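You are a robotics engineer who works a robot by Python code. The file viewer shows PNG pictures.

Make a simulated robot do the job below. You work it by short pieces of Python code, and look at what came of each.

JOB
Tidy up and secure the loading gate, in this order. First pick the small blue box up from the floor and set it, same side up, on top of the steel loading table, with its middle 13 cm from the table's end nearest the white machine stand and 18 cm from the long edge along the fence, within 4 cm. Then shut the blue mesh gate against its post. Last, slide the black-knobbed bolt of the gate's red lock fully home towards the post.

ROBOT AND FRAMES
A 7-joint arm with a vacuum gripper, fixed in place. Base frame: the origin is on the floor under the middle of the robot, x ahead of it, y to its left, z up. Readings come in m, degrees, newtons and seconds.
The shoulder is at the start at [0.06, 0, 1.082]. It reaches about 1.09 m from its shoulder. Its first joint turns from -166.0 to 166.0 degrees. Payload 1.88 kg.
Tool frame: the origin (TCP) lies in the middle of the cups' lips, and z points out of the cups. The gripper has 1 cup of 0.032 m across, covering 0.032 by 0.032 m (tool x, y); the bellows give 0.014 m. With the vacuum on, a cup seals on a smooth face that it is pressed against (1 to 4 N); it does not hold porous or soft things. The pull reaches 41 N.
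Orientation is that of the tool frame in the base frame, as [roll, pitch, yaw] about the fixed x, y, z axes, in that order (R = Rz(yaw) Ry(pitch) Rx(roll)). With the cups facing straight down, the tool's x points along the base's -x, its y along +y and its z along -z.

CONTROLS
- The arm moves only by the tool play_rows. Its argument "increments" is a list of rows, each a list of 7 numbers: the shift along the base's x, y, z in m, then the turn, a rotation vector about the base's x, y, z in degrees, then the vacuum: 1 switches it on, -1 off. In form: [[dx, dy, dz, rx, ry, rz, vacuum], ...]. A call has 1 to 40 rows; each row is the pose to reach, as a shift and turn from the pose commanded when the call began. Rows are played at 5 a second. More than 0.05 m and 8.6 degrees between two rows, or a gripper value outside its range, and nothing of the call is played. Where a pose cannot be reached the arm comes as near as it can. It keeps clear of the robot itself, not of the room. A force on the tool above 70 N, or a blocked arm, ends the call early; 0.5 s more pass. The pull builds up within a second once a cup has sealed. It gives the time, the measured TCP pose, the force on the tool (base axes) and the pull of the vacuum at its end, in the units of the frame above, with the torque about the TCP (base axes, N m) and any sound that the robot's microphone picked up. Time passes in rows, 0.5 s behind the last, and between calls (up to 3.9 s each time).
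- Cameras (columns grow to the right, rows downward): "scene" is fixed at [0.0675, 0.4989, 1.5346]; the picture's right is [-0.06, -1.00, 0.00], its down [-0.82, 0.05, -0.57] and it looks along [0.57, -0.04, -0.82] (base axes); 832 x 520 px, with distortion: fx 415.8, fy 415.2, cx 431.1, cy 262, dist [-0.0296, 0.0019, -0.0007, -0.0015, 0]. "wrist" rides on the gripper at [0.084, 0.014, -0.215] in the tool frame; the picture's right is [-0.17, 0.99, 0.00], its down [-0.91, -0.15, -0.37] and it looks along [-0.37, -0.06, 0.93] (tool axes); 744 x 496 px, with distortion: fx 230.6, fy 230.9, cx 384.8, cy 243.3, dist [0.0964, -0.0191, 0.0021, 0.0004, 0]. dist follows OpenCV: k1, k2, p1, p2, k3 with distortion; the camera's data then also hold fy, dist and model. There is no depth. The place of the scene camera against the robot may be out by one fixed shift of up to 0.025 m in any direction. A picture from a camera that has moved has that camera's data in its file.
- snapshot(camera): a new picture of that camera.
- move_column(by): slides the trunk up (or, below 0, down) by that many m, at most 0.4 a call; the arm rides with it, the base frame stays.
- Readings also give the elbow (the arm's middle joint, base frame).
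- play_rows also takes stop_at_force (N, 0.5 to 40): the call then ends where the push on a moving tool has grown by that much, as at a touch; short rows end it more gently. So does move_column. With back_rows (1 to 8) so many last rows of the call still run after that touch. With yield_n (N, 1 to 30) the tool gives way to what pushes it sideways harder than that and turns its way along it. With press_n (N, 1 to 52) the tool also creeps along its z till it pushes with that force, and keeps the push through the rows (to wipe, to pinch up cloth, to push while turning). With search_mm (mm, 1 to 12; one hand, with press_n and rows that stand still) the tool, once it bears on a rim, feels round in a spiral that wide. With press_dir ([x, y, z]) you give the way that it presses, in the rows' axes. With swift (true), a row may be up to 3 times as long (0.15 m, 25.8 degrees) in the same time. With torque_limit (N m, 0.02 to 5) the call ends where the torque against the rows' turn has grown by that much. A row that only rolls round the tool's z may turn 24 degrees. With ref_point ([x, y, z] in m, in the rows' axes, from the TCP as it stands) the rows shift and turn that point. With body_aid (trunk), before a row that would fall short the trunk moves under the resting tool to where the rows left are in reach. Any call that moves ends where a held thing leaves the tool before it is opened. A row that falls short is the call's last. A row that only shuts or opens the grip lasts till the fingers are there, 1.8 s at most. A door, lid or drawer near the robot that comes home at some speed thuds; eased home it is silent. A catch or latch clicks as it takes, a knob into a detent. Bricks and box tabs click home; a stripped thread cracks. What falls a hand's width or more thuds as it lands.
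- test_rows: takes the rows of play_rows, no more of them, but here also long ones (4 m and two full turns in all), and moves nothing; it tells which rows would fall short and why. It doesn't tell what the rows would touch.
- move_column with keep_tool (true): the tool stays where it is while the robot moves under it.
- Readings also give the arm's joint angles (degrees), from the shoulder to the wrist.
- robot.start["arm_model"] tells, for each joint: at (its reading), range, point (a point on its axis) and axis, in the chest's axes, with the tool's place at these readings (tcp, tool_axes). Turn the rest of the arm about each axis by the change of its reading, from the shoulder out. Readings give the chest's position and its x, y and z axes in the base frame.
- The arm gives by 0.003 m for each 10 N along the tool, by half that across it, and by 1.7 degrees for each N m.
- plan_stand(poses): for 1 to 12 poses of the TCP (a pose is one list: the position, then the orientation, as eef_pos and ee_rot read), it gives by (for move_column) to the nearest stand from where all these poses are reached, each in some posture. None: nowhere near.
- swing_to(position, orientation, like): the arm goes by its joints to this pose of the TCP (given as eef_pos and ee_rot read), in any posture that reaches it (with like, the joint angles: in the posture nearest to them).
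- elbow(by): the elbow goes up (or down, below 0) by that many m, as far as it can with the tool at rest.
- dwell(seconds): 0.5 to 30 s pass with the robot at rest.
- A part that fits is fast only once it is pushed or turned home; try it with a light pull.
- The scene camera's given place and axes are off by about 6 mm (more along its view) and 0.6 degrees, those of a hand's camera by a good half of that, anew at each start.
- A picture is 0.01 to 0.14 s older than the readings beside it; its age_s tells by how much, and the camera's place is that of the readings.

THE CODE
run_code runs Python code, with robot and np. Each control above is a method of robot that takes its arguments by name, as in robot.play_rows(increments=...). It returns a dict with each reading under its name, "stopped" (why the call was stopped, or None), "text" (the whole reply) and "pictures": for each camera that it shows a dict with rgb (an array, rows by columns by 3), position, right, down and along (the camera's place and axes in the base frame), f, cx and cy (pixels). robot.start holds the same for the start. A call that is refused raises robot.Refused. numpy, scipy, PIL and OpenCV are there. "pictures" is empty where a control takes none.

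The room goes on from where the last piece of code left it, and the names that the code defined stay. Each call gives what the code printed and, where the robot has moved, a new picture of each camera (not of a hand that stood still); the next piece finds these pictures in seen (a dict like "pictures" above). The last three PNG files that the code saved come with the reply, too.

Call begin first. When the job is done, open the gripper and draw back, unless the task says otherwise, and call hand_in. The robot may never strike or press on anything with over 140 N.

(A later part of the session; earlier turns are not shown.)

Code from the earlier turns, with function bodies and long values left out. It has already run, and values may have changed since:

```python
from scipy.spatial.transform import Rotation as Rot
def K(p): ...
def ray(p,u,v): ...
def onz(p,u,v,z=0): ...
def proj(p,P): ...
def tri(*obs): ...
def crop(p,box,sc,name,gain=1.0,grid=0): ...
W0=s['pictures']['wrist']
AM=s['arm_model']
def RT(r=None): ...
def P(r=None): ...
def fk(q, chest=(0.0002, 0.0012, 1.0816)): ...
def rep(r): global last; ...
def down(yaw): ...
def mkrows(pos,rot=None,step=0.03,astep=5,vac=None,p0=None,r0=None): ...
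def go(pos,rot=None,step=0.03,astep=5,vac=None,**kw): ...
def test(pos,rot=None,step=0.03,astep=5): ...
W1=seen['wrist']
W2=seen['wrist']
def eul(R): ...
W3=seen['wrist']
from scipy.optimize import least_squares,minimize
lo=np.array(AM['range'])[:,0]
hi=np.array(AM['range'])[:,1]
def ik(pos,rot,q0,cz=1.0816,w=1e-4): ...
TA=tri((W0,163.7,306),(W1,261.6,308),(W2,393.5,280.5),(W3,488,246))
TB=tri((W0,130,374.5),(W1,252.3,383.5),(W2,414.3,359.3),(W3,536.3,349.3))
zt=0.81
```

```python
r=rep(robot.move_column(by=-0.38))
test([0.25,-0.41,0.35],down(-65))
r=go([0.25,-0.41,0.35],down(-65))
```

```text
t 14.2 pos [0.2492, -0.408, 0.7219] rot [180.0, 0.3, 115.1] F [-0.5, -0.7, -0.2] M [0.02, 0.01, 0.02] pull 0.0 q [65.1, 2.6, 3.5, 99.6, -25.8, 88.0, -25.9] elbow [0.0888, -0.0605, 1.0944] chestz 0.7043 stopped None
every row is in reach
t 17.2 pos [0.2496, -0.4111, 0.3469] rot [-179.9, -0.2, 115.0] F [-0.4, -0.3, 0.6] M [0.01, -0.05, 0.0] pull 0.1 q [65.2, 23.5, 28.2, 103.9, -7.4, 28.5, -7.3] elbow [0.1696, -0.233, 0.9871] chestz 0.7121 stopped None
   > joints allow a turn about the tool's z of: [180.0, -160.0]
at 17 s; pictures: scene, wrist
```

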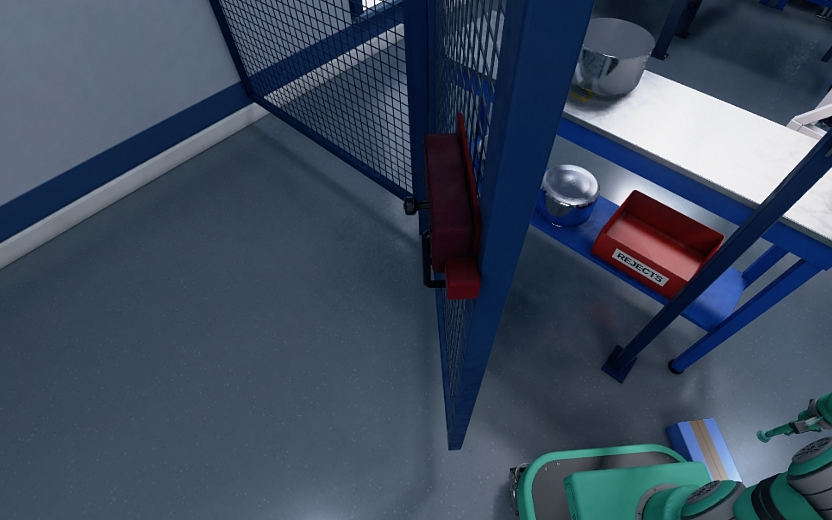

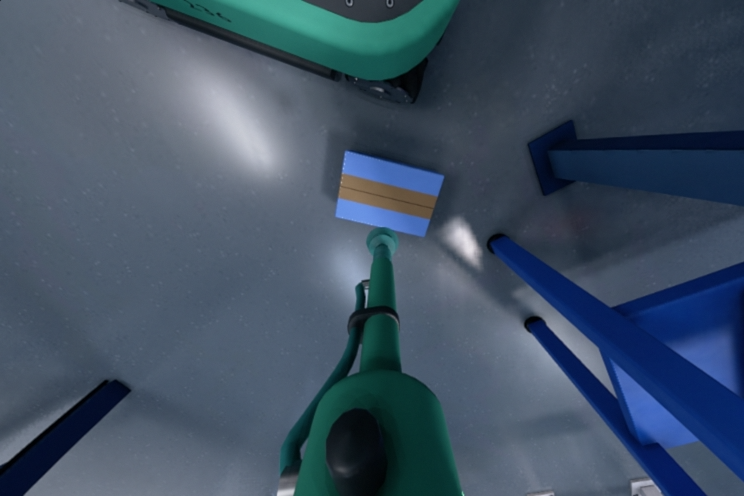

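```python
W4=seen['wrist']
crop(W4,(320,135,460,255),7,'a.png',1.0,10)
r=rep(robot.move_column(by=-0.14))
```

```text
t 19.4 pos [0.25, -0.4119, 0.2082] rot [180.0, -0.1, 115.0] F [0.3, -0.3, 0.8] M [0.01, 0.01, 0.02] pull 0.0 q [65.2, 23.3, 28.8, 103.6, -7.3, 28.3, -7.3] elbow [0.1687, -0.2346, 0.8471] chestz 0.5737 stopped None
at 19 s; pictures: scene, wrist, a.png
```

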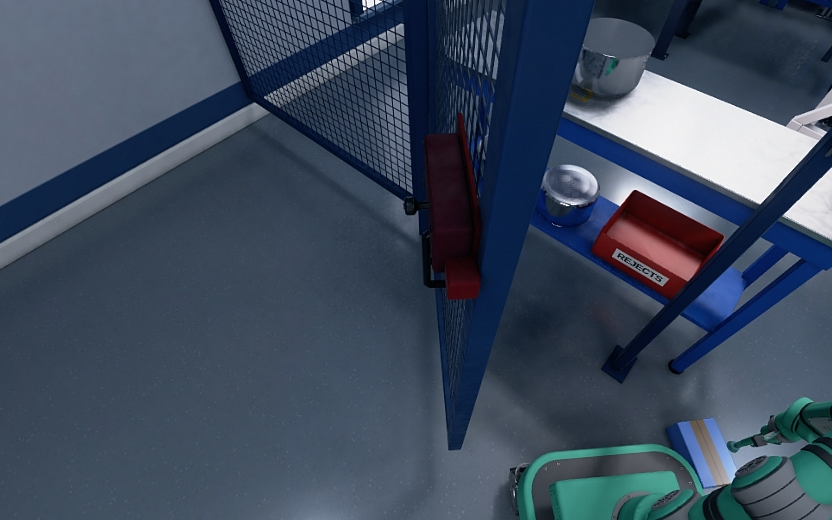

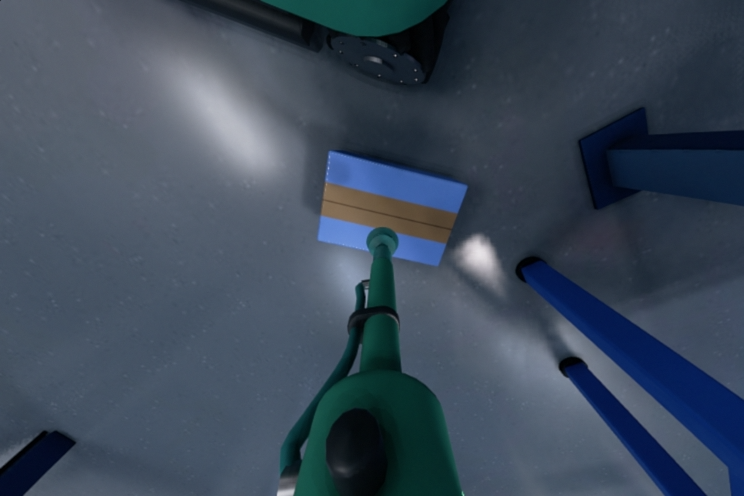

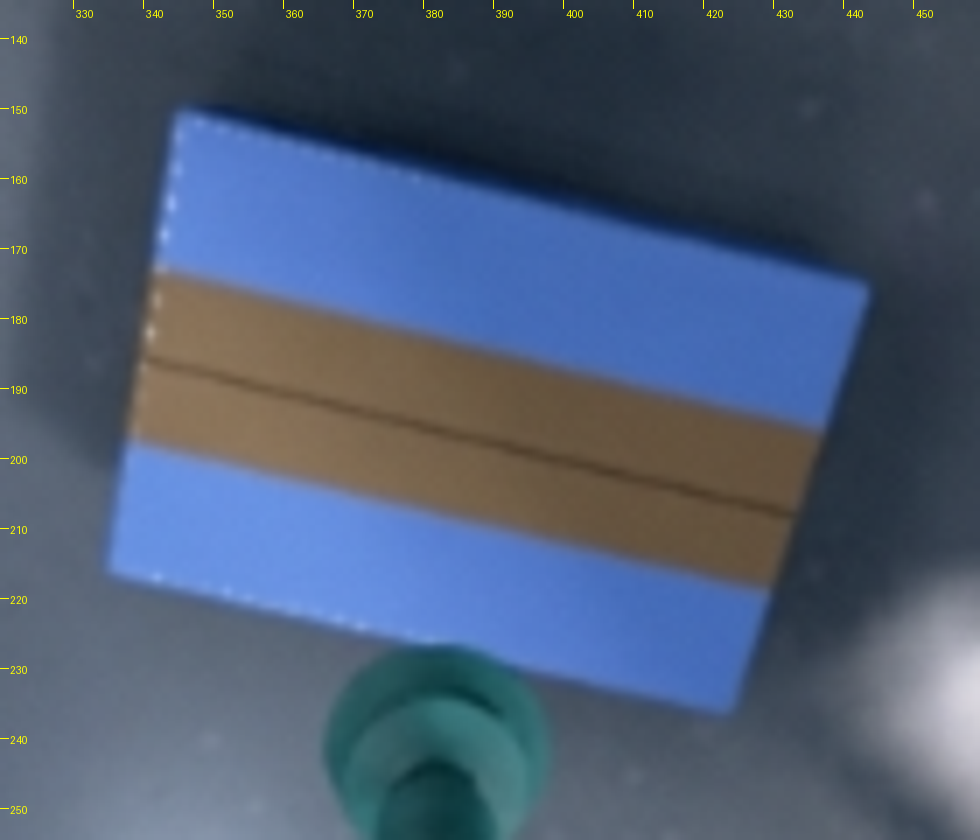

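```python
W5=seen['wrist']
c1=tri((W0,257,207),(W1,301.5,214),(W2,364.7,207.5),(W4,424.3,236.5),(W5,437.5,266))
c2=tri((W1,318.5,202),(W2,374.5,188.5),(W4,443.7,175.7),(W5,467.5,185.5))
c3=tri((W1,278.7,185.7),(W2,334.5,191.5),(W4,334.8,216.3),(W5,317.7,239.3))
c4=tri((W1,296.5,172.7),(W2,344,170.7),(W4,344.7,150.3),(W5,329,150.5))
print(c1,c2,c3,c4,sep='\n')
print(np.mean([c[0] for c in (c1,c2,c3,c4)],0))
print('cup px',proj(W5,P()))
print('post foot',[onz(W5,*x,0.008) for x in [(579,141),(645,107),(595,210)]], [onz(W5,*x,0.008) for x in [(607,150),(615,186)]])
```

```text
(array([ 0.3522, -0.4734,  0.0994]), [0.0019, 0.0006, 0.0017, 0.0005, 0.0028])
(array([ 0.3462, -0.3451,  0.0987]), [0.0052, 0.0031, 0.0013, 0.0014])
(array([ 0.156 , -0.4894,  0.0744]), [0.004, 0.0032, 0.0012, 0.0036])
(array([ 0.1514, -0.3536,  0.0832]), [0.005, 0.002, 0.0014, 0.0042])
[ 0.2515 -0.4154  0.0889]
cup px [[384.7175 241.5501]]
post foot [array([ 0.5174, -0.244 ,  0.008 ]), array([ 0.5789, -0.1834,  0.008 ]), array([ 0.605 , -0.3334,  0.008 ])] [array([ 0.5648, -0.2456,  0.008 ]), array([ 0.6106, -0.2904,  0.008 ])]
at 19 s; pictures: none, as the robot has not moved
```

```python
G=np.array([0.2515,-0.4145])-0.045*np.array([np.cos(np.radians(3.5)),np.sin(np.radians(3.5))])
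test([*G,0.08],down(-65))
r=go([*G,0.125],down(-65),step=0.02)
r=go([*G,0.07],down(-65),step=0.004,stop_at_force=3)
```

```text
every row is in reach
t 20.8 pos [0.2047, -0.4168, 0.1253] rot [179.8, -0.2, 115.0] F [0.8, 0.1, 0.5] M [0.03, 0.0, 0.02] pull 0.1 q [70.9, 31.7, 33.5, 99.1, -4.5, 18.2, -10.5] elbow [0.1562, -0.283, 0.7897] chestz 0.5737 stopped None
   > joints allow a turn about the tool's z of: [180.0, -160.0]
t 23.9 pos [0.2071, -0.416, 0.0852] rot [179.9, -0.1, 115.0] F [0.7, 0.2, 2.5] M [0.0, 0.01, 0.0] pull 0.1 q [70.4, 36.9, 35.3, 95.2, -3.9, 14.6, -8.9] elbow [0.166, -0.3021, 0.7579] chestz 0.5737 stopped stopped in row 13: the force on the tool changed by as much as was asked; the commanded pose now lies on the row's line, as far along as the tool got
   > joints allow a turn about the tool's z of: [180.0, -160.0]
   > stopped in row 13: the force on the tool changed by as much as was asked; the commanded pose now lies on the row's line, as far along as the tool got
at 24 s; pictures: scene, wrist
```

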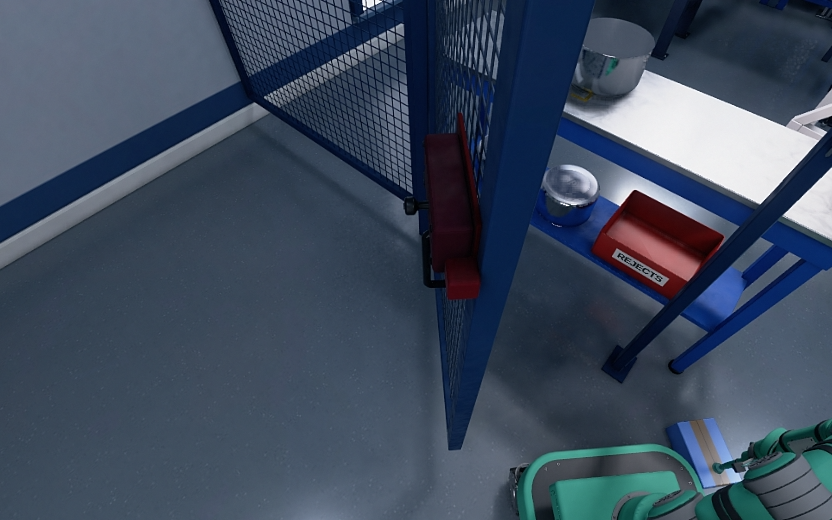

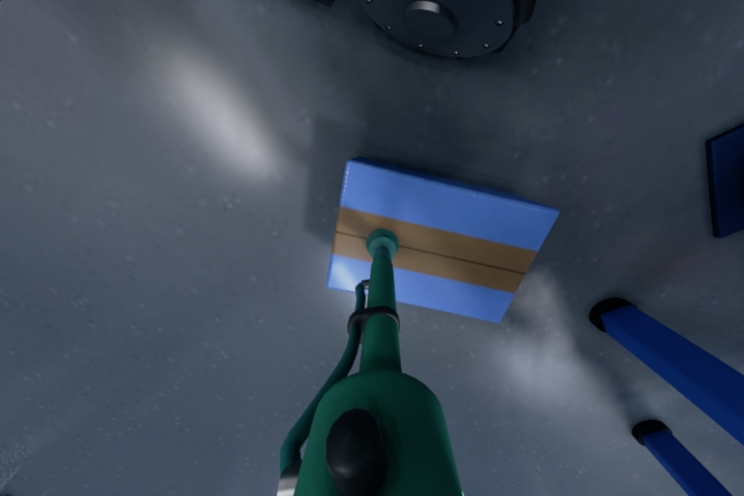

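```python
W6=seen['wrist']
cs=[onz(W6,*x,0.09) for x in [(499.5,322),(559.5,211),(327.5,287),(347.5,160.5)]];print(np.array(cs),np.mean(cs,0))
VAC=1
r=rep(robot.play_rows(increments=[[0,0,-0.001,0,0,0,1]]*6))
if r['pull']>20:
    r=rep(robot.play_rows(increments=[[0,0,0.002*i,0,0,0,1] for i in range(1,13)]))
    r=rep(robot.dwell(seconds=1.5))
```

```text
[[ 0.3527 -0.4727  0.09  ]
 [ 0.3483 -0.3466  0.09  ]
 [ 0.1637 -0.4807  0.09  ]
 [ 0.1578 -0.3536  0.09  ]] [ 0.2556 -0.4134  0.09  ]
t 25.6 pos [0.2082, -0.4155, 0.0829] rot [179.9, -0.1, 115.0] F [-0.2, 0.1, 2.7] M [-0.01, 0.0, 0.02] pull 40.7 q [70.5, 37.1, 35.3, 95.2, -3.9, 14.5, -8.9] elbow [0.1674, -0.3047, 0.7525] chestz 0.5738 stopped None
   > mean force: [0.48, -0.16, 1.52]
   > joints allow a turn about the tool's z of: [180.0, -160.0]
t 28.5 pos [0.2077, -0.4174, 0.1054] rot [-179.7, 0.0, 115.0] F [0.2, 0.1, -7.2] M [-0.04, 0.34, -0.05] pull 41.0 q [70.4, 34.2, 34.6, 97.1, -4.8, 16.3, -8.9] elbow [0.1651, -0.292, 0.7725] chestz 0.5738 stopped None
   > joints allow a turn about the tool's z of: [180.0, -160.0]
t 30.0 pos [0.2073, -0.4173, 0.105] rot [-179.7, 0.0, 115.0] F [0.3, -0.6, -6.8] M [-0.01, 0.36, 0.04] pull 41.1 q [70.5, 34.2, 34.6, 97.1, -4.8, 16.3, -8.9] elbow [0.1651, -0.292, 0.7725] chestz 0.5738 stopped None
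   > mean force: [-0.14, -0.11, -6.68]
at 30 s; pictures: scene, wrist
```

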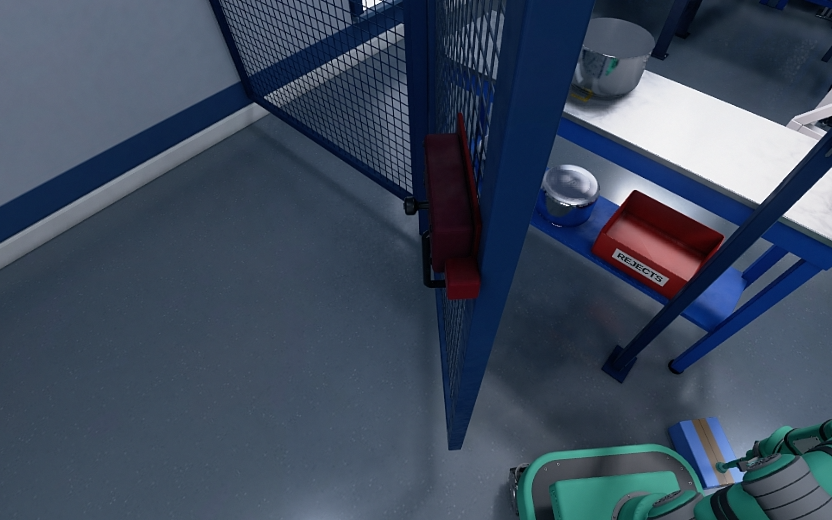

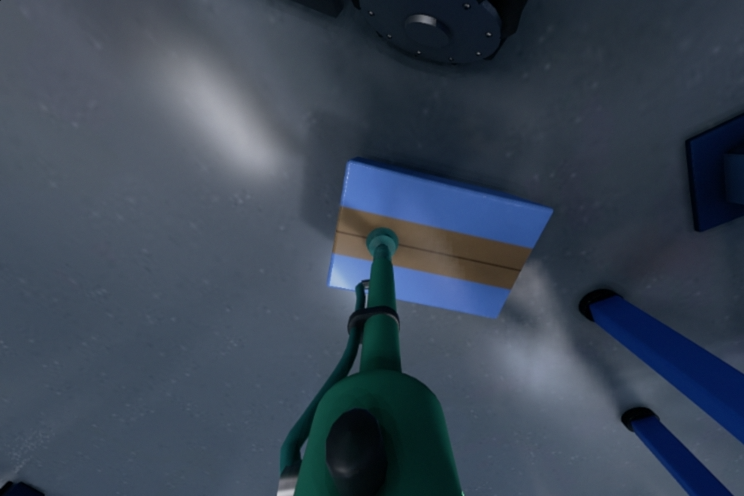

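```python
r=go([0.2075,-0.416,0.085],None,step=0.002)
r=rep(robot.dwell(seconds=0.5))
VAC=-1
r=rep(robot.play_rows(increments=[[0,0,0,0,0,0,-1]]*5))
r=go([0.2075,-0.416,0.125],down(-65),step=0.008)
r=go([0.250,-0.4135,0.125],down(-65),step=0.015)
```

```text
t 32.4 pos [0.2076, -0.4158, 0.0882] rot [179.5, 0.4, 115.1] F [-2.8, -0.9, 5.4] M [0.12, -0.09, 0.0] pull 40.4 q [70.9, 36.1, 35.5, 95.7, -1.3, 14.6, -12.0] elbow [0.1659, -0.297, 0.7616] chestz 0.574 stopped None
   > joints allow a turn about the tool's z of: [180.0, -160.0]
t 32.9 pos [0.2076, -0.4158, 0.0879] rot [179.5, 0.4, 115.1] F [-2.5, -0.6, 3.8] M [0.09, -0.07, 0.04] pull 40.6 q [70.9, 36.1, 35.5, 95.6, -1.3, 14.6, -12.0] elbow [0.1659, -0.297, 0.7616] chestz 0.5738 stopped None
   > mean force: [-2.11, -0.08, 4.02]
t 34.4 pos [0.2078, -0.4156, 0.0849] rot [-179.9, -0.2, 114.6] F [0.6, 0.1, 2.4] M [0.01, 0.0, 0.01] pull 0.0 q [70.4, 36.7, 35.3, 95.3, -4.3, 14.8, -8.3] elbow [0.1663, -0.3021, 0.7551] chestz 0.5737 stopped None
   > mean force: [-0.48, -0.55, 2.97]
   > joints allow a turn about the tool's z of: [180.0, -160.0]
t 36.4 pos [0.2078, -0.4152, 0.1242] rot [-179.8, -0.1, 115.2] F [0.1, 0.4, 0.1] M [-0.02, -0.01, 0.01] pull 0.2 q [70.4, 31.4, 34.1, 99.0, -4.9, 18.1, -9.7] elbow [0.1622, -0.2837, 0.791] chestz 0.5737 stopped None
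   > joints allow a turn about the tool's z of: [180.0, -160.0]
t 37.5 pos [0.2488, -0.414, 0.1269] rot [-179.9, 0.4, 115.2] F [-0.1, 1.5, 0.5] M [0.03, 0.03, 0.0] pull 0.1 q [65.4, 32.0, 33.7, 97.3, -5.1, 19.1, -5.1] elbow [0.1876, -0.2762, 0.7909] chestz 0.5737 stopped None
   > joints allow a turn about the tool's z of: [180.0, -160.0]
at 37 s; pictures: scene, wrist
```

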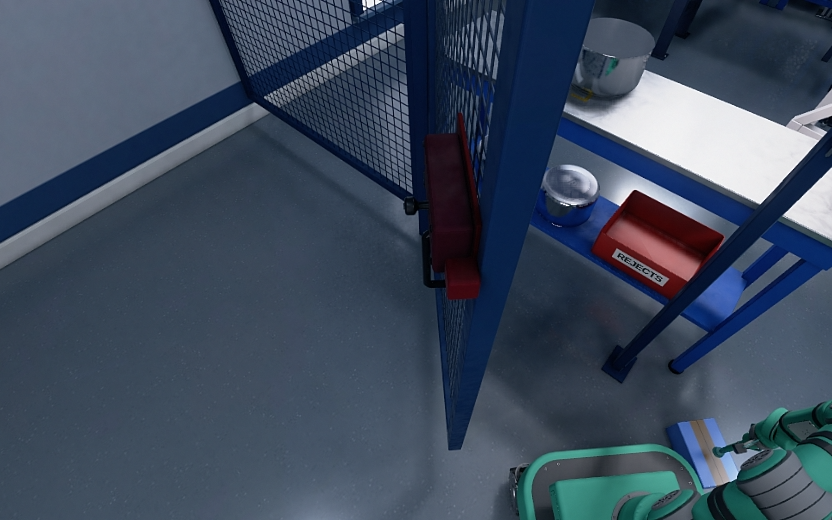

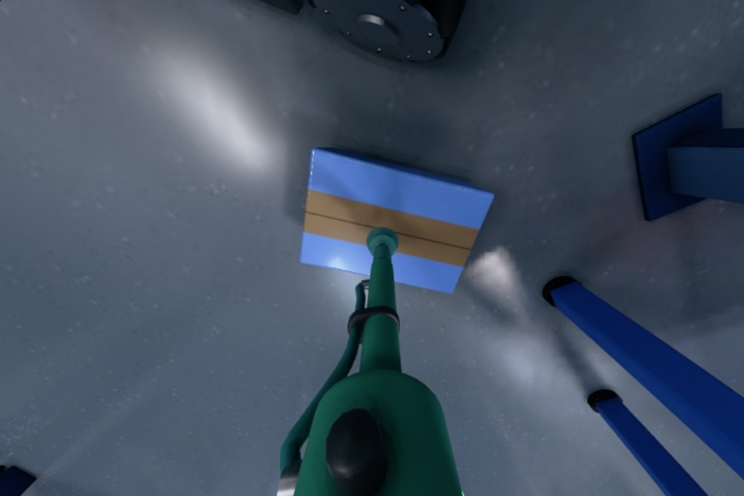

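```python
W7=seen['wrist']
cs=[onz(W7,*x,0.09) for x in [(451.5,293),(494.5,195),(300,262),(313,149.5)]];print(np.array(cs),np.mean(cs,0))
r=go([0.248,-0.4135,0.075],down(-65),step=0.004,stop_at_force=3)
VAC=1
r=rep(robot.play_rows(increments=[[0,0,-0.001,0,0,0,1]]*6))
if r['pull']>30:
    r=rep(robot.play_rows(increments=[[0,0,0.003*i,0,0,0,1] for i in range(1,13)]))
    r=rep(robot.dwell(seconds=1.0))
```

```text
[[ 0.3534 -0.4742  0.09  ]
 [ 0.3502 -0.3469  0.09  ]
 [ 0.162  -0.4822  0.09  ]
 [ 0.158  -0.3542  0.09  ]] [ 0.2559 -0.4144  0.09  ]
t 40.6 pos [0.2484, -0.4143, 0.0848] rot [179.8, 0.2, 114.9] F [-1.4, -1.6, 3.0] M [0.02, -0.01, 0.02] pull 0.0 q [65.6, 37.7, 35.1, 93.0, -3.3, 16.3, -5.3] elbow [0.1943, -0.2907, 0.7496] chestz 0.5737 stopped stopped in row 13: the force on the tool changed by as much as was asked; the commanded pose now lies on the row's line, as far along as the tool got
   > joints allow a turn about the tool's z of: [170.0, -160.0]
   > stopped in row 13: the force on the tool changed by as much as was asked; the commanded pose now lies on the row's line, as far along as the tool got
t 41.8 pos [0.2482, -0.413, 0.0828] rot [179.8, 0.2, 114.9] F [-1.1, 1.1, 0.9] M [0.02, -0.02, 0.03] pull 40.8 q [65.6, 37.9, 35.1, 92.8, -3.3, 16.3, -5.4] elbow [0.194, -0.2925, 0.7482] chestz 0.5738 stopped None
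   > mean force: [-0.31, 0.21, 1.49]
   > joints allow a turn about the tool's z of: [170.0, -160.0]
t 44.7 pos [0.2485, -0.4138, 0.1196] rot [179.9, 0.2, 114.9] F [0.3, -0.3, -6.7] M [0.02, 0.07, 0.0] pull 40.8 q [65.5, 33.1, 34.1, 96.1, -4.5, 19.1, -5.5] elbow [0.1851, -0.2803, 0.7825] chestz 0.5738 stopped None
   > joints allow a turn about the tool's z of: [180.0, -160.0]
t 45.7 pos [0.2484, -0.4138, 0.1195] rot [179.9, 0.2, 114.9] F [-1.0, -0.4, -6.9] M [-0.04, 0.12, 0.0] pull 40.7 q [65.5, 33.2, 34.1, 96.1, -4.5, 19.1, -5.5] elbow [0.1851, -0.2803, 0.7825] chestz 0.5738 stopped None
   > mean force: [-0.1, -0.09, -6.78]
at 46 s; pictures: scene, wrist
```

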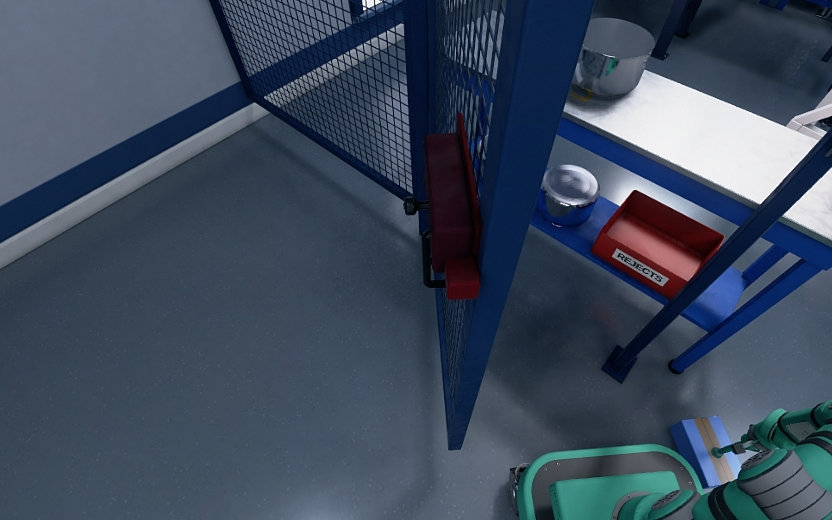

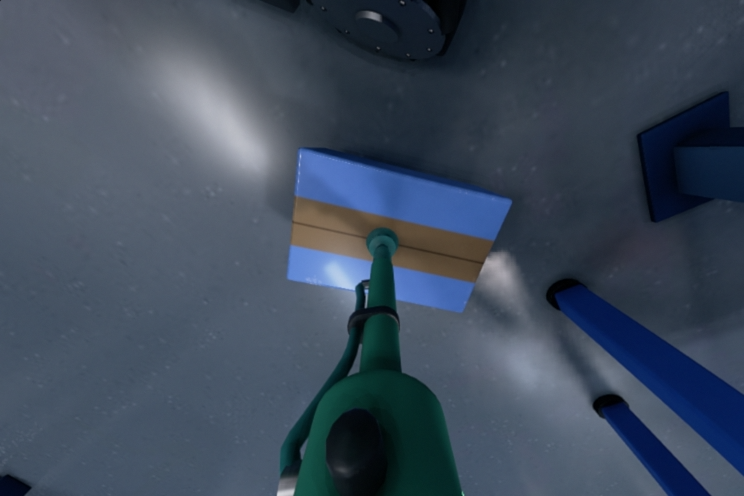

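```python
def smrows(pos,rot=None,step=0.025,astep=4,vac=None,n=None):
    vac=VAC if vac is None else vac
    d=np.array(pos,float)-P()
    rv=np.zeros(3) if rot is None else (rot*RT().inv()).as_rotvec(degrees=True)
    n=n or int(min(40,max(3,np.ceil(1.5*np.linalg.norm(d)/step),np.ceil(1.5*np.linalg.norm(rv)/astep))))
    f=lambda t:3*t*t-2*t**3
    return [[*map(float,d*f(i/n)),*map(float,rv*f(i/n)),vac] for i in range(1,n+1)]
def sgo(pos,rot=None,step=0.025,astep=4,vac=None,n=None,**kw):
    rows=smrows(pos,rot,step,astep,vac,n)
    t=robot.test_rows(increments=rows)['text']
    if 'every row is in reach' not in t:
        print('NOT PLAYED',t);raise RuntimeError('reach')
    return rep(robot.play_rows(increments=rows,**kw))
r=sgo([0.25,-0.42,0.42],down(-65))
assert r['pull']>35
r=rep(robot.move_column(by=0.3))
assert r['pull']>35
r=rep(robot.move_column(by=0.26))
```

```text
t 49.9 pos [0.2502, -0.4199, 0.4198] rot [179.9, 0.2, 114.9] F [-0.2, -0.1, -6.1] M [-0.02, 0.11, 0.0] pull 41.1 q [65.7, 6.5, 17.6, 105.0, -15.8, 59.5, -16.6] elbow [0.1167, -0.131, 0.934] chestz 0.5738 stopped None
   > joints allow a turn about the tool's z of: [190.0, -150.0]
t 54.0 pos [0.2508, -0.4204, 0.7186] rot [179.9, 0.0, 115.0] F [0.5, 0.6, -7.1] M [0.0, 0.0, -0.01] pull 40.9 q [65.6, 7.1, 16.1, 105.7, -16.1, 59.8, -16.5] elbow [0.1188, -0.1264, 1.2344] chestz 0.8718 stopped None
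t 57.7 pos [0.2511, -0.4204, 0.9787] rot [179.9, 0.0, 115.0] F [0.1, 0.4, -7.2] M [-0.01, 0.07, 0.01] pull 40.7 q [65.6, 7.5, 15.7, 106.0, -16.0, 59.5, -16.3] elbow [0.1183, -0.1266, 1.4942] chestz 1.1328 stopped None
at 58 s; pictures: scene, wrist
```

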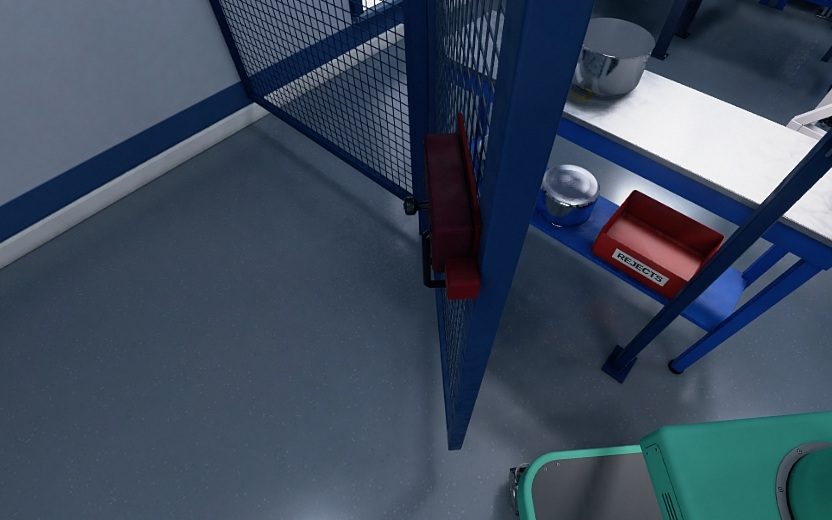

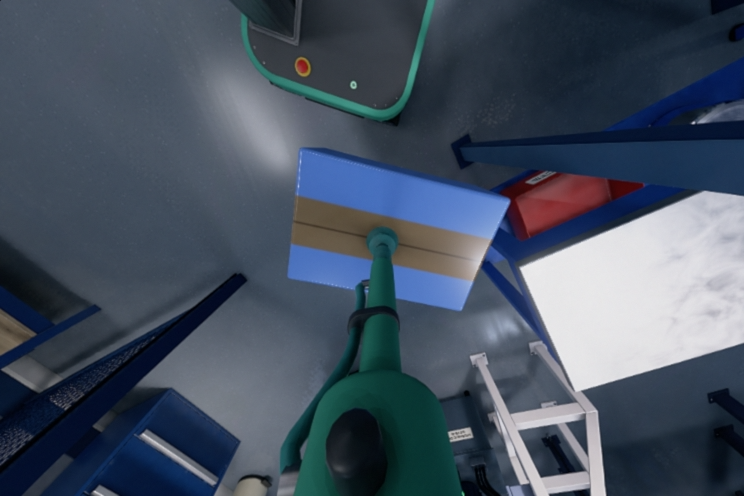

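```python
W8=seen['wrist']
def pol(rad,az,z): return np.array([0.06+rad*np.cos(np.radians(az)),rad*np.sin(np.radians(az)),z])
print('table',tri((W0,163.7,306),(W1,261.6,308),(W2,393.5,280.5),(W3,488,246),(W8,519.5,267)),tri((W0,130,374.5),(W1,252.3,383.5),(W2,414.3,359.3),(W3,536.3,349.3),(W8,577,391)))
r=sgo(pol(0.56,-52,0.98),down(-112),step=0.02,astep=3)
assert r['pull']>35
r=sgo(pol(0.72,-45,0.965),down(-112),step=0.02,astep=3)
```

```text
table (array([ 0.5187, -0.4691,  0.8079]), [0.0004, 0.0023, 0.0038, 0.0015, 0.001]) (array([ 0.771 , -0.7196,  0.806 ]), [0.002, 0.0007, 0.0031, 0.002, 0.0038])
t 62.7 pos [0.4041, -0.4413, 0.9808] rot [179.9, 0.0, 68.1] F [0.0, -0.4, -6.4] M [0.06, 0.08, -0.02] pull 40.9 q [52.1, 20.9, 13.7, 87.8, -18.5, 67.6, 41.3] elbow [0.1917, -0.1667, 1.458] chestz 1.1328 stopped None
   > joints allow a turn about the tool's z of: [130.0, -210.0]
t 65.9 pos [0.5697, -0.5096, 0.9663] rot [-179.8, -0.1, 67.6] F [-0.4, 0.0, -6.2] M [0.02, 0.05, 0.01] pull 40.7 q [45.0, 52.6, 2.3, 50.5, -26.3, 89.1, 41.2] elbow [0.3019, -0.2439, 1.3337] chestz 1.1328 stopped None
   > joints allow a turn about the tool's z of: [130.0, -210.0]
at 66 s; pictures: scene, wrist
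```

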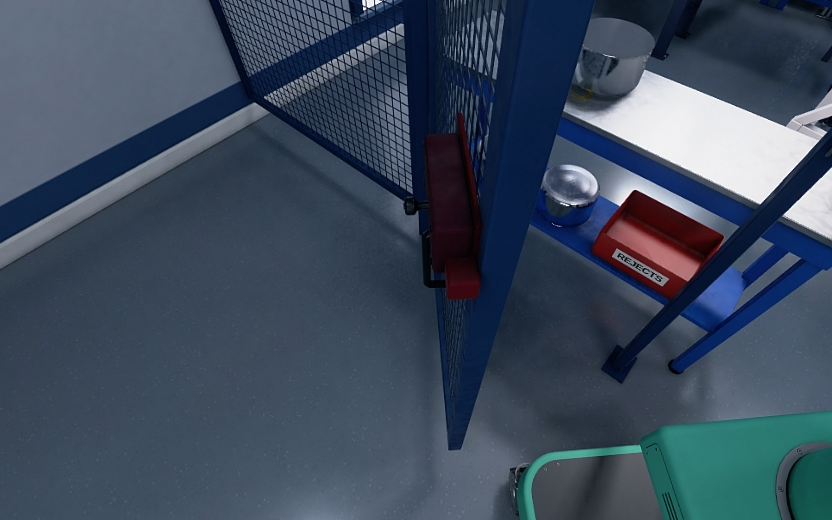

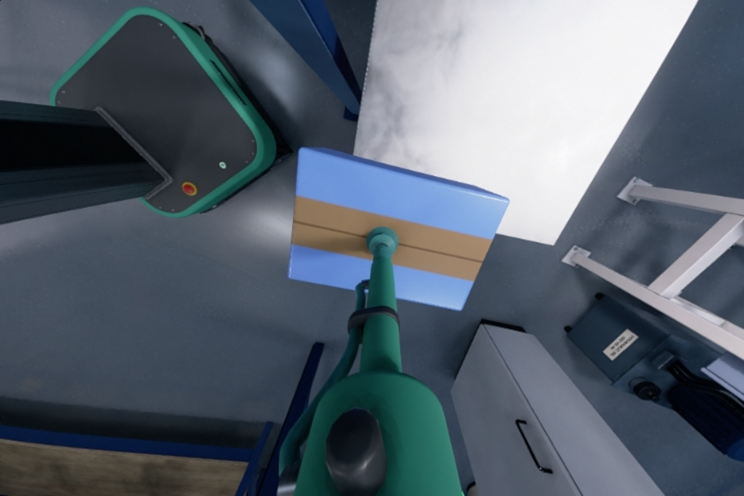

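```python
W9=seen['wrist']
print([onz(W9,*x,0.807) for x in [(554,245),(697,0),(377,0),(353,152),(497,233)]])
r=sgo(pol(0.755,-41,0.94),down(-112),step=0.012,astep=3)
r=sgo(pol(0.765,-37.5,0.925),down(-112),step=0.008,astep=3)
```

```text
[array([ 0.7726, -0.7174,  0.807 ]), array([ 0.989 , -0.5001,  0.807 ]), array([ 0.6882, -0.3016,  0.807 ]), array([ 0.5714, -0.4168,  0.807 ]), array([ 0.7035, -0.6492,  0.807 ])]
t 68.0 pos [0.6291, -0.4943, 0.938] rot [179.9, -0.2, 68.2] F [0.7, -0.7, -6.2] M [0.05, 0.07, -0.02] pull 41.0 q [41.1, 63.5, -1.3, 38.8, -28.2, 94.6, 42.3] elbow [0.3409, -0.2451, 1.277] chestz 1.1328 stopped None
   > joints allow a turn about the tool's z of: [130.0, -210.0]
t 70.3 pos [0.6671, -0.4661, 0.9262] rot [180.0, 0.3, 68.0] F [-0.2, 0.1, -7.2] M [0.05, 0.06, -0.03] pull 40.3 q [37.5, 68.7, -3.2, 33.2, -29.9, 97.5, 44.8] elbow [0.3598, -0.2316, 1.2498] chestz 1.1328 stopped None
   > joints allow a turn about the tool's z of: [130.0, -210.0]
at 70 s; pictures: scene, wrist
```

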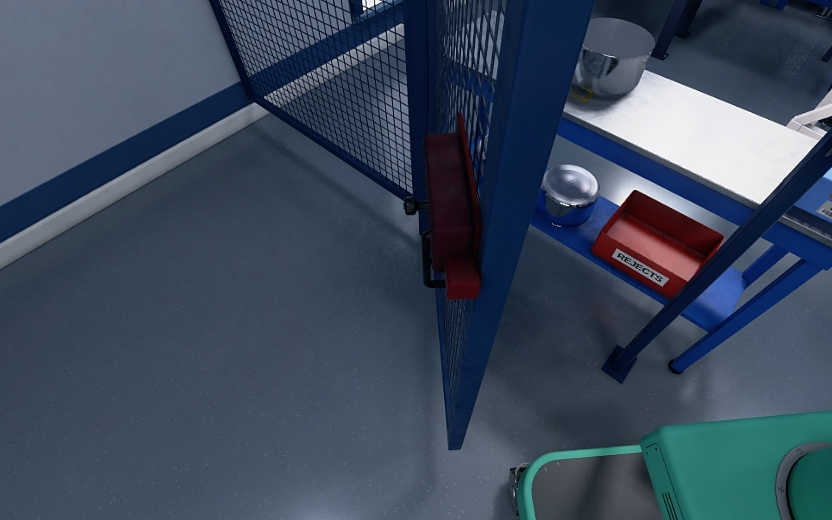

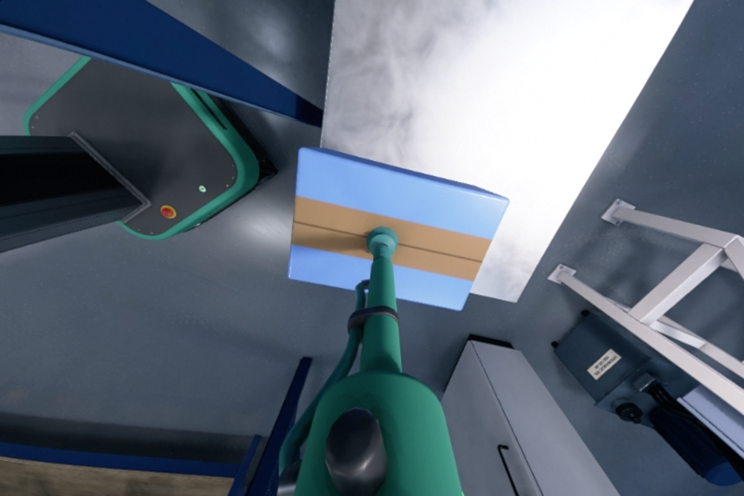

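```python
r=go(pol(0.768,-37.3,0.88),down(-112),step=0.003,stop_at_force=6)
r=rep(robot.dwell(seconds=1))
```

```text
t 73.0 pos [0.6709, -0.4667, 0.8999] rot [179.7, 0.2, 68.1] F [-0.9, 0.2, -5.1] M [-0.01, -0.13, -0.02] pull 40.7 q [37.4, 69.5, -1.8, 33.4, -28.3, 94.0, 46.4] elbow [0.3668, -0.2317, 1.2442] chestz 1.1328 stopped stopped in row 11: the force on the tool changed by as much as was asked; the commanded pose now lies on the row's line, as far along as the tool got
   > joints allow a turn about the tool's z of: [130.0, -210.0]
   > stopped in row 11: the force on the tool changed by as much as was asked; the commanded pose now lies on the row's line, as far along as the tool got
t 74.0 pos [0.6702, -0.4673, 0.9] rot [179.7, 0.2, 68.1] F [0.4, 0.4, -5.5] M [-0.04, -0.1, 0.04] pull 40.8 q [37.4, 69.2, -1.7, 33.8, -28.2, 93.7, 46.4] elbow [0.3643, -0.2318, 1.2406] chestz 1.1328 stopped None
   > mean force: [-0.12, 0.14, -5.21]
at 74 s; pictures: scene, wrist
```

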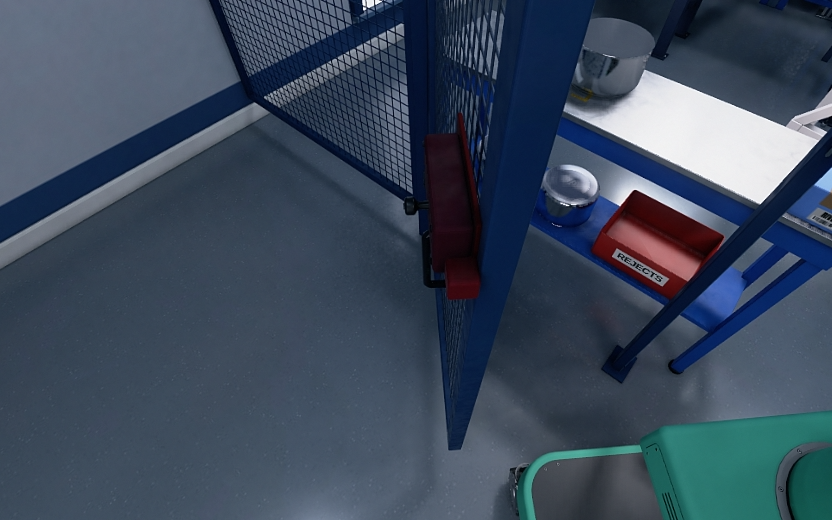

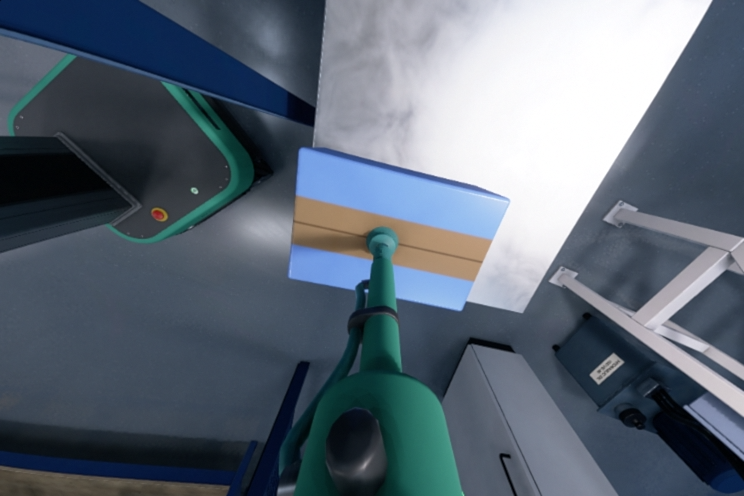

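```python
r=rep(robot.play_rows(increments=[[0,0,-0.001*min(i,3),0,0,0,1] for i in range(1,8)]))
if r['contact_force'][2]>-2:
    VAC=-1
    r=rep(robot.play_rows(increments=[[0,0,0,0,0,0,-1]]*5))
    r=sgo(P()+[-0.003,0.002,0.03],down(-112),step=0.008)
```

```text
t 75.5 pos [0.6691, -0.4664, 0.9005] rot [179.7, 0.3, 68.0] F [0.2, 0.2, 0.2] M [0.0, -0.14, -0.1] pull 40.7 q [37.4, 69.0, -1.5, 34.0, -28.0, 93.3, 46.7] elbow [0.3643, -0.2318, 1.2406] chestz 1.1329 stopped None
   > mean force: [-0.79, 0.14, 0.0]
   > joints allow a turn about the tool's z of: [130.0, -210.0]
t 77.7 pos [0.6689, -0.4657, 0.8958] rot [-179.7, -0.1, 68.2] F [0.9, -1.0, 1.0] M [0.01, -0.01, 0.01] pull 0.1 q [37.4, 70.0, -2.0, 33.1, -28.5, 94.8, 46.0] elbow [0.3685, -0.2347, 1.2393] chestz 1.132 stopped None
   > mean force: [0.25, -0.37, 1.26]
   > joints allow a turn about the tool's z of: [130.0, -210.0]
t 79.3 pos [0.6662, -0.4647, 0.9264] rot [-180.0, -0.2, 68.1] F [0.5, 0.3, 0.1] M [-0.02, 0.04, 0.03] pull 0.1 q [37.5, 66.7, -2.0, 35.1, -28.7, 95.9, 45.4] elbow [0.3571, -0.2303, 1.2581] chestz 1.132 stopped None
   > joints allow a turn about the tool's z of: [130.0, -210.0]
at 79 s; pictures: scene, wrist
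```

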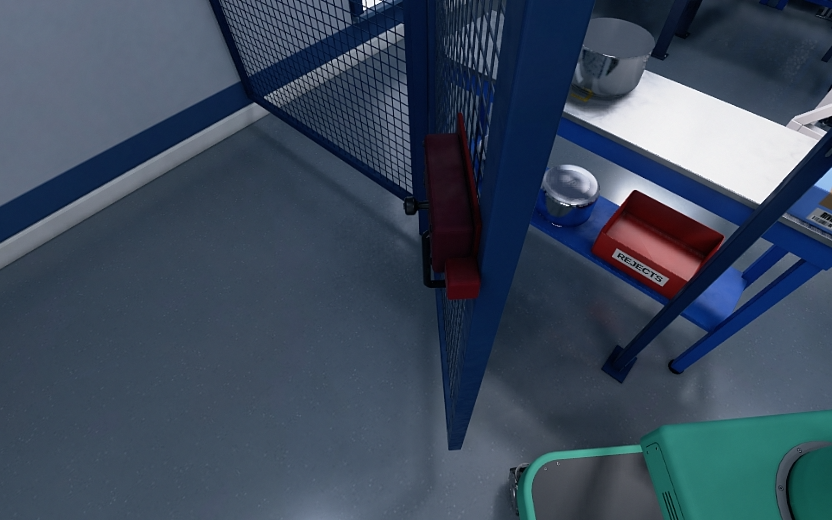

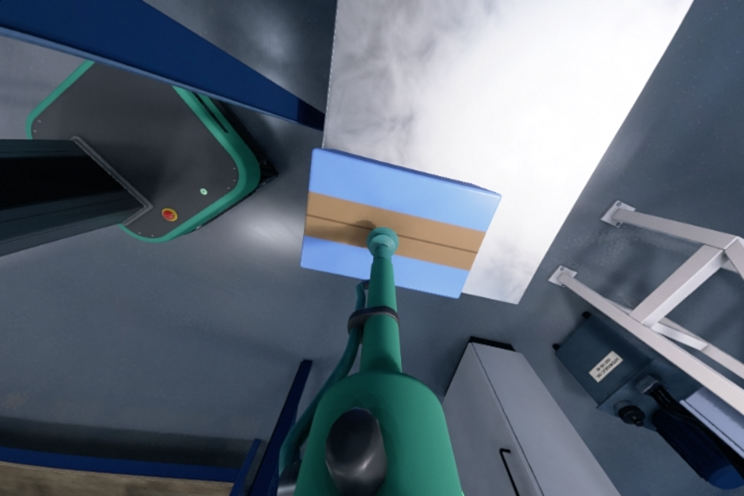

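```python
WA=seen['wrist']
zt=0.809;zb=0.899
cs=np.array([onz(WA,*x,zb) for x in [(459,298),(501.5,196),(300.5,267),(313.5,149)]]);print(cs,cs.mean(0))
print([onz(WA,*x,zt) for x in [(518,304),(694,0),(337,0),(322,147),(463,293)]])
r=sgo(P()+[0,-0.005,0.005],down(0),astep=6)
```

```text
[[ 0.6999 -0.5837  0.899 ]
 [ 0.7885 -0.4933  0.899 ]
 [ 0.5621 -0.4492  0.899 ]
 [ 0.6532 -0.3577  0.899 ]] [ 0.6759 -0.471   0.899 ]
[array([ 0.7734, -0.7136,  0.809 ]), array([ 1.0445, -0.4438,  0.809 ]), array([ 0.7416, -0.2489,  0.809 ]), array([ 0.6428, -0.348 ,  0.809 ]), array([ 0.7059, -0.6492,  0.809 ])]
t 85.3 pos [0.6662, -0.4694, 0.93] rot [179.8, 0.0, 179.6] F [-0.1, -0.4, -0.2] M [0.02, 0.01, -0.01] pull 0.0 q [37.8, 69.7, -5.8, 34.3, -29.9, 98.4, -67.6] elbow [0.3611, -0.236, 1.2537] chestz 1.132 stopped None
   > joints allow a turn about the tool's z of: [240.0, -100.0]
at 85 s; pictures: scene, wrist
```

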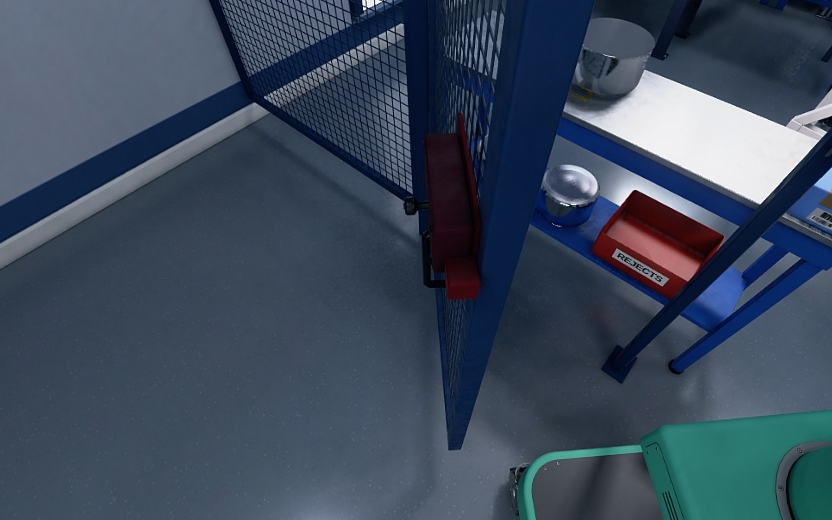

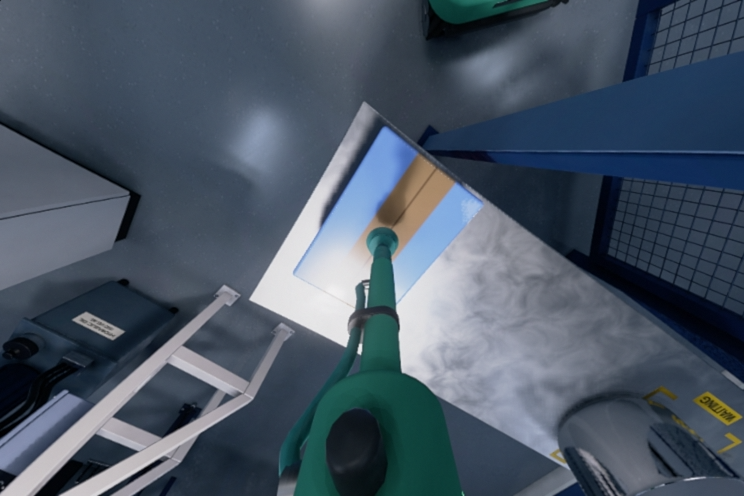

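```python
WB=seen['wrist']
print([onz(WB,*x,zt) for x in [(364,101),(249,300)]],[onz(WB,*x,zb) for x in [(385,125),(292.5,273.5),(484,205)]])
r=sgo([0.621,-0.427,0.92],down(0),step=0.012)
r=go([0.621,-0.427,0.885],down(0),step=0.003,stop_at_force=2.5)
VAC=1
r=rep(robot.play_rows(increments=[[0,0,-0.001,0,0,0,1]]*6))
```

```text
[array([ 0.5258, -0.4712,  0.809 ]), array([ 0.7769, -0.7207,  0.809 ])] [array([ 0.5623, -0.4518,  0.899 ]), array([ 0.6991, -0.5879,  0.899 ]), array([ 0.6552, -0.3613,  0.899 ])]
t 87.1 pos [0.6207, -0.4262, 0.9214] rot [179.9, 0.1, -179.9] F [0.2, -0.2, 0.0] M [-0.02, 0.02, -0.01] pull 0.2 q [37.4, 50.1, 4.3, 58.7, -22.2, 79.0, -59.9] elbow [0.3248, -0.2018, 1.3452] chestz 1.132 stopped None
   > joints allow a turn about the tool's z of: [230.0, -110.0]
t 90.1 pos [0.6214, -0.4267, 0.8942] rot [179.9, 0.0, -179.9] F [1.5, 0.4, 1.6] M [-0.02, 0.02, -0.01] pull 0.1 q [37.3, 51.6, 5.5, 58.5, -21.2, 76.1, -58.8] elbow [0.3363, -0.2071, 1.3299] chestz 1.132 stopped stopped in row 12: the force on the tool changed by as much as was asked; the commanded pose now lies on the row's line, as far along as the tool got
   > joints allow a turn about the tool's z of: [230.0, -110.0]
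   > stopped in row 12: the force on the tool changed by as much as was asked; the commanded pose now lies on the row's line, as far along as the tool got
t 91.3 pos [0.6204, -0.4272, 0.8933] rot [179.9, 0.0, -179.9] F [1.4, -0.7, -0.8] M [-0.01, 0.07, 0.08] pull 40.2 q [37.3, 51.8, 5.5, 58.4, -21.2, 76.0, -58.9] elbow [0.3339, -0.2095, 1.3309] chestz 1.1321 stopped None
   > mean force: [1.55, -0.32, 0.82]
   > joints allow a turn about the tool's z of: [230.0, -110.0]
at 91 s; pictures: scene, wrist
```

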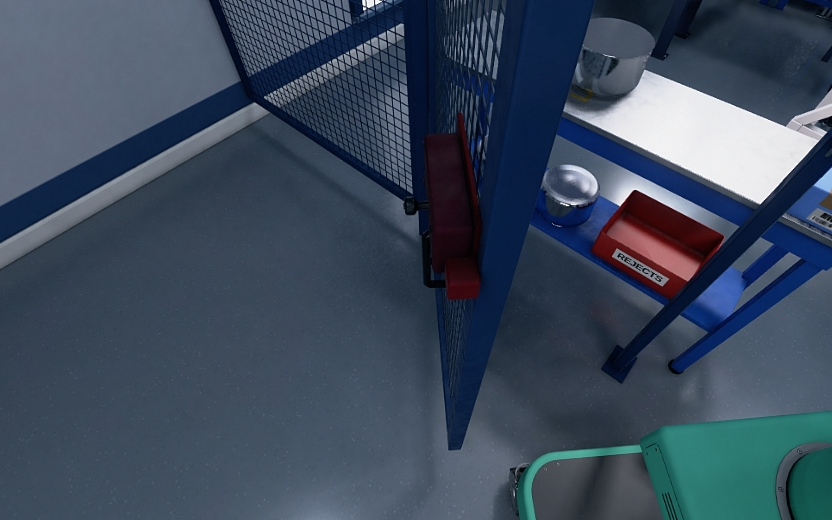

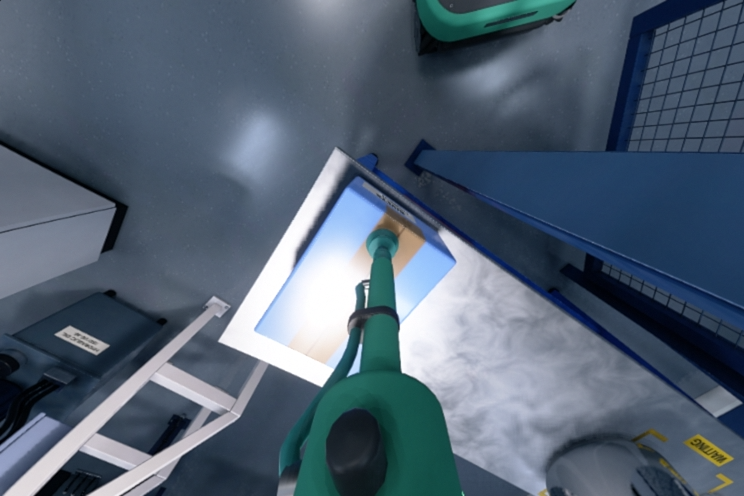

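```python
p0=P()
r=sgo(p0+[0.032,-0.017,0.003],down(0),step=0.004)
assert r['pull']>35 and np.linalg.norm(r['contact_force'])<15
r=sgo(p0+[0.063,-0.033,0.003],down(0),step=0.004)
r=rep(robot.dwell(seconds=0.6))
```

```text
t 94.4 pos [0.6518, -0.4437, 0.8946] rot [-180.0, 0.0, 179.8] F [-1.4, 0.4, -3.4] M [0.02, 0.04, 0.0] pull 40.1 q [36.9, 60.4, 1.2, 47.7, -24.1, 83.8, -61.0] elbow [0.3506, -0.2203, 1.289] chestz 1.132 stopped None
   > joints allow a turn about the tool's z of: [230.0, -110.0]
t 97.3 pos [0.6841, -0.4594, 0.8967] rot [-180.0, 0.0, 179.8] F [-1.0, 1.6, -2.3] M [0.02, 0.05, -0.11] pull 40.3 q [36.4, 74.8, -6.3, 30.1, -29.7, 97.6, -66.0] elbow [0.3712, -0.2327, 1.2233] chestz 1.1321 stopped None
   > joints allow a turn about the tool's z of: [250.0, -100.0]
t 97.9 pos [0.6841, -0.4594, 0.8969] rot [-180.0, 0.0, 179.8] F [-0.8, 1.0, -2.9] M [0.06, -0.01, -0.03] pull 40.8 q [36.4, 74.8, -6.3, 30.0, -29.7, 97.6, -66.1] elbow [0.3712, -0.2327, 1.2233] chestz 1.1321 stopped None
   > mean force: [-1.05, 0.35, -2.59]
at 98 s; pictures: scene, wrist
```

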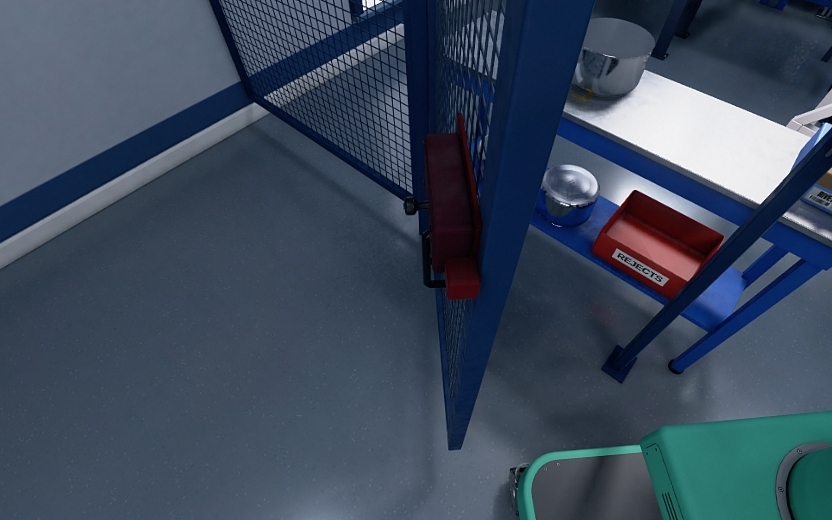

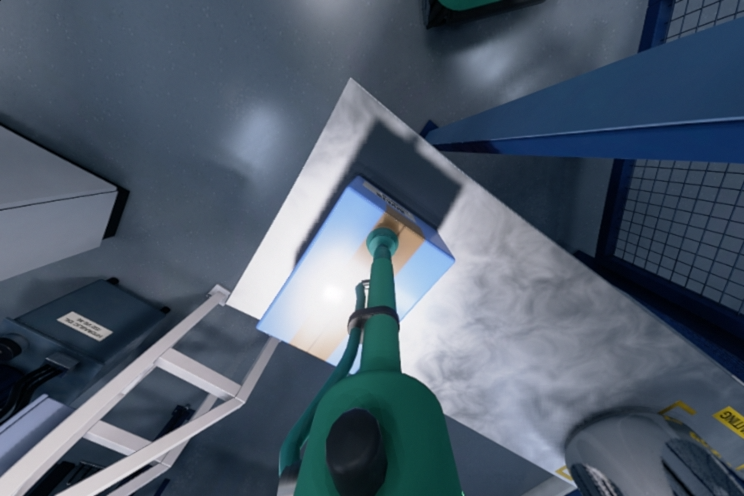

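```python
r=rep(robot.play_rows(increments=[[0,0,-0.001*min(i,2),0,0,0,1] for i in range(1,5)]))
VAC=-1
r=rep(robot.play_rows(increments=[[0,0,0,0,0,0,-1]]*5))
r=sgo(P()+[-0.003,0.001,0.025],down(0),step=0.008)
r=sgo(pol(0.735,-40,0.99),down(0),step=0.015)
```

```text
t 98.7 pos [0.6843, -0.4599, 0.8968] rot [-179.9, 0.0, 179.9] F [-0.6, 0.9, 1.8] M [0.03, 0.05, -0.03] pull 41.1 q [36.4, 75.2, -6.5, 29.5, -29.9, 98.0, -66.3] elbow [0.3728, -0.23, 1.2186] chestz 1.1321 stopped None
   > mean force: [-1.16, 1.58, 1.39]
   > joints allow a turn about the tool's z of: [250.0, -100.0]
t 100.3 pos [0.6856, -0.4605, 0.8952] rot [-179.9, 0.0, 179.9] F [1.4, 0.2, 2.0] M [-0.03, -0.01, -0.03] pull 0.1 q [36.4, 75.2, -6.5, 29.5, -29.9, 97.9, -66.2] elbow [0.3747, -0.2288, 1.2167] chestz 1.1333 stopped None
   > mean force: [-0.13, 0.53, 1.55]
   > joints allow a turn about the tool's z of: [250.0, -100.0]
t 101.7 pos [0.6823, -0.4589, 0.9195] rot [-179.9, 0.0, 179.9] F [0.3, -0.1, -0.6] M [0.01, 0.02, 0.0] pull 0.1 q [36.4, 72.7, -6.6, 31.1, -30.5, 99.3, -66.9] elbow [0.371, -0.2312, 1.2374] chestz 1.1333 stopped None
   > joints allow a turn about the tool's z of: [240.0, -100.0]
t 104.0 pos [0.6223, -0.4731, 0.9905] rot [-179.9, 0.2, -179.5] F [-0.5, -0.7, -0.1] M [0.0, -0.02, 0.01] pull 0.1 q [40.1, 56.8, -3.0, 46.5, -28.6, 95.1, -69.3] elbow [0.3256, -0.2252, 1.323] chestz 1.1333 stopped None
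   > joints allow a turn about the tool's z of: [240.0, -100.0]
at 104 s; pictures: scene, wrist
```

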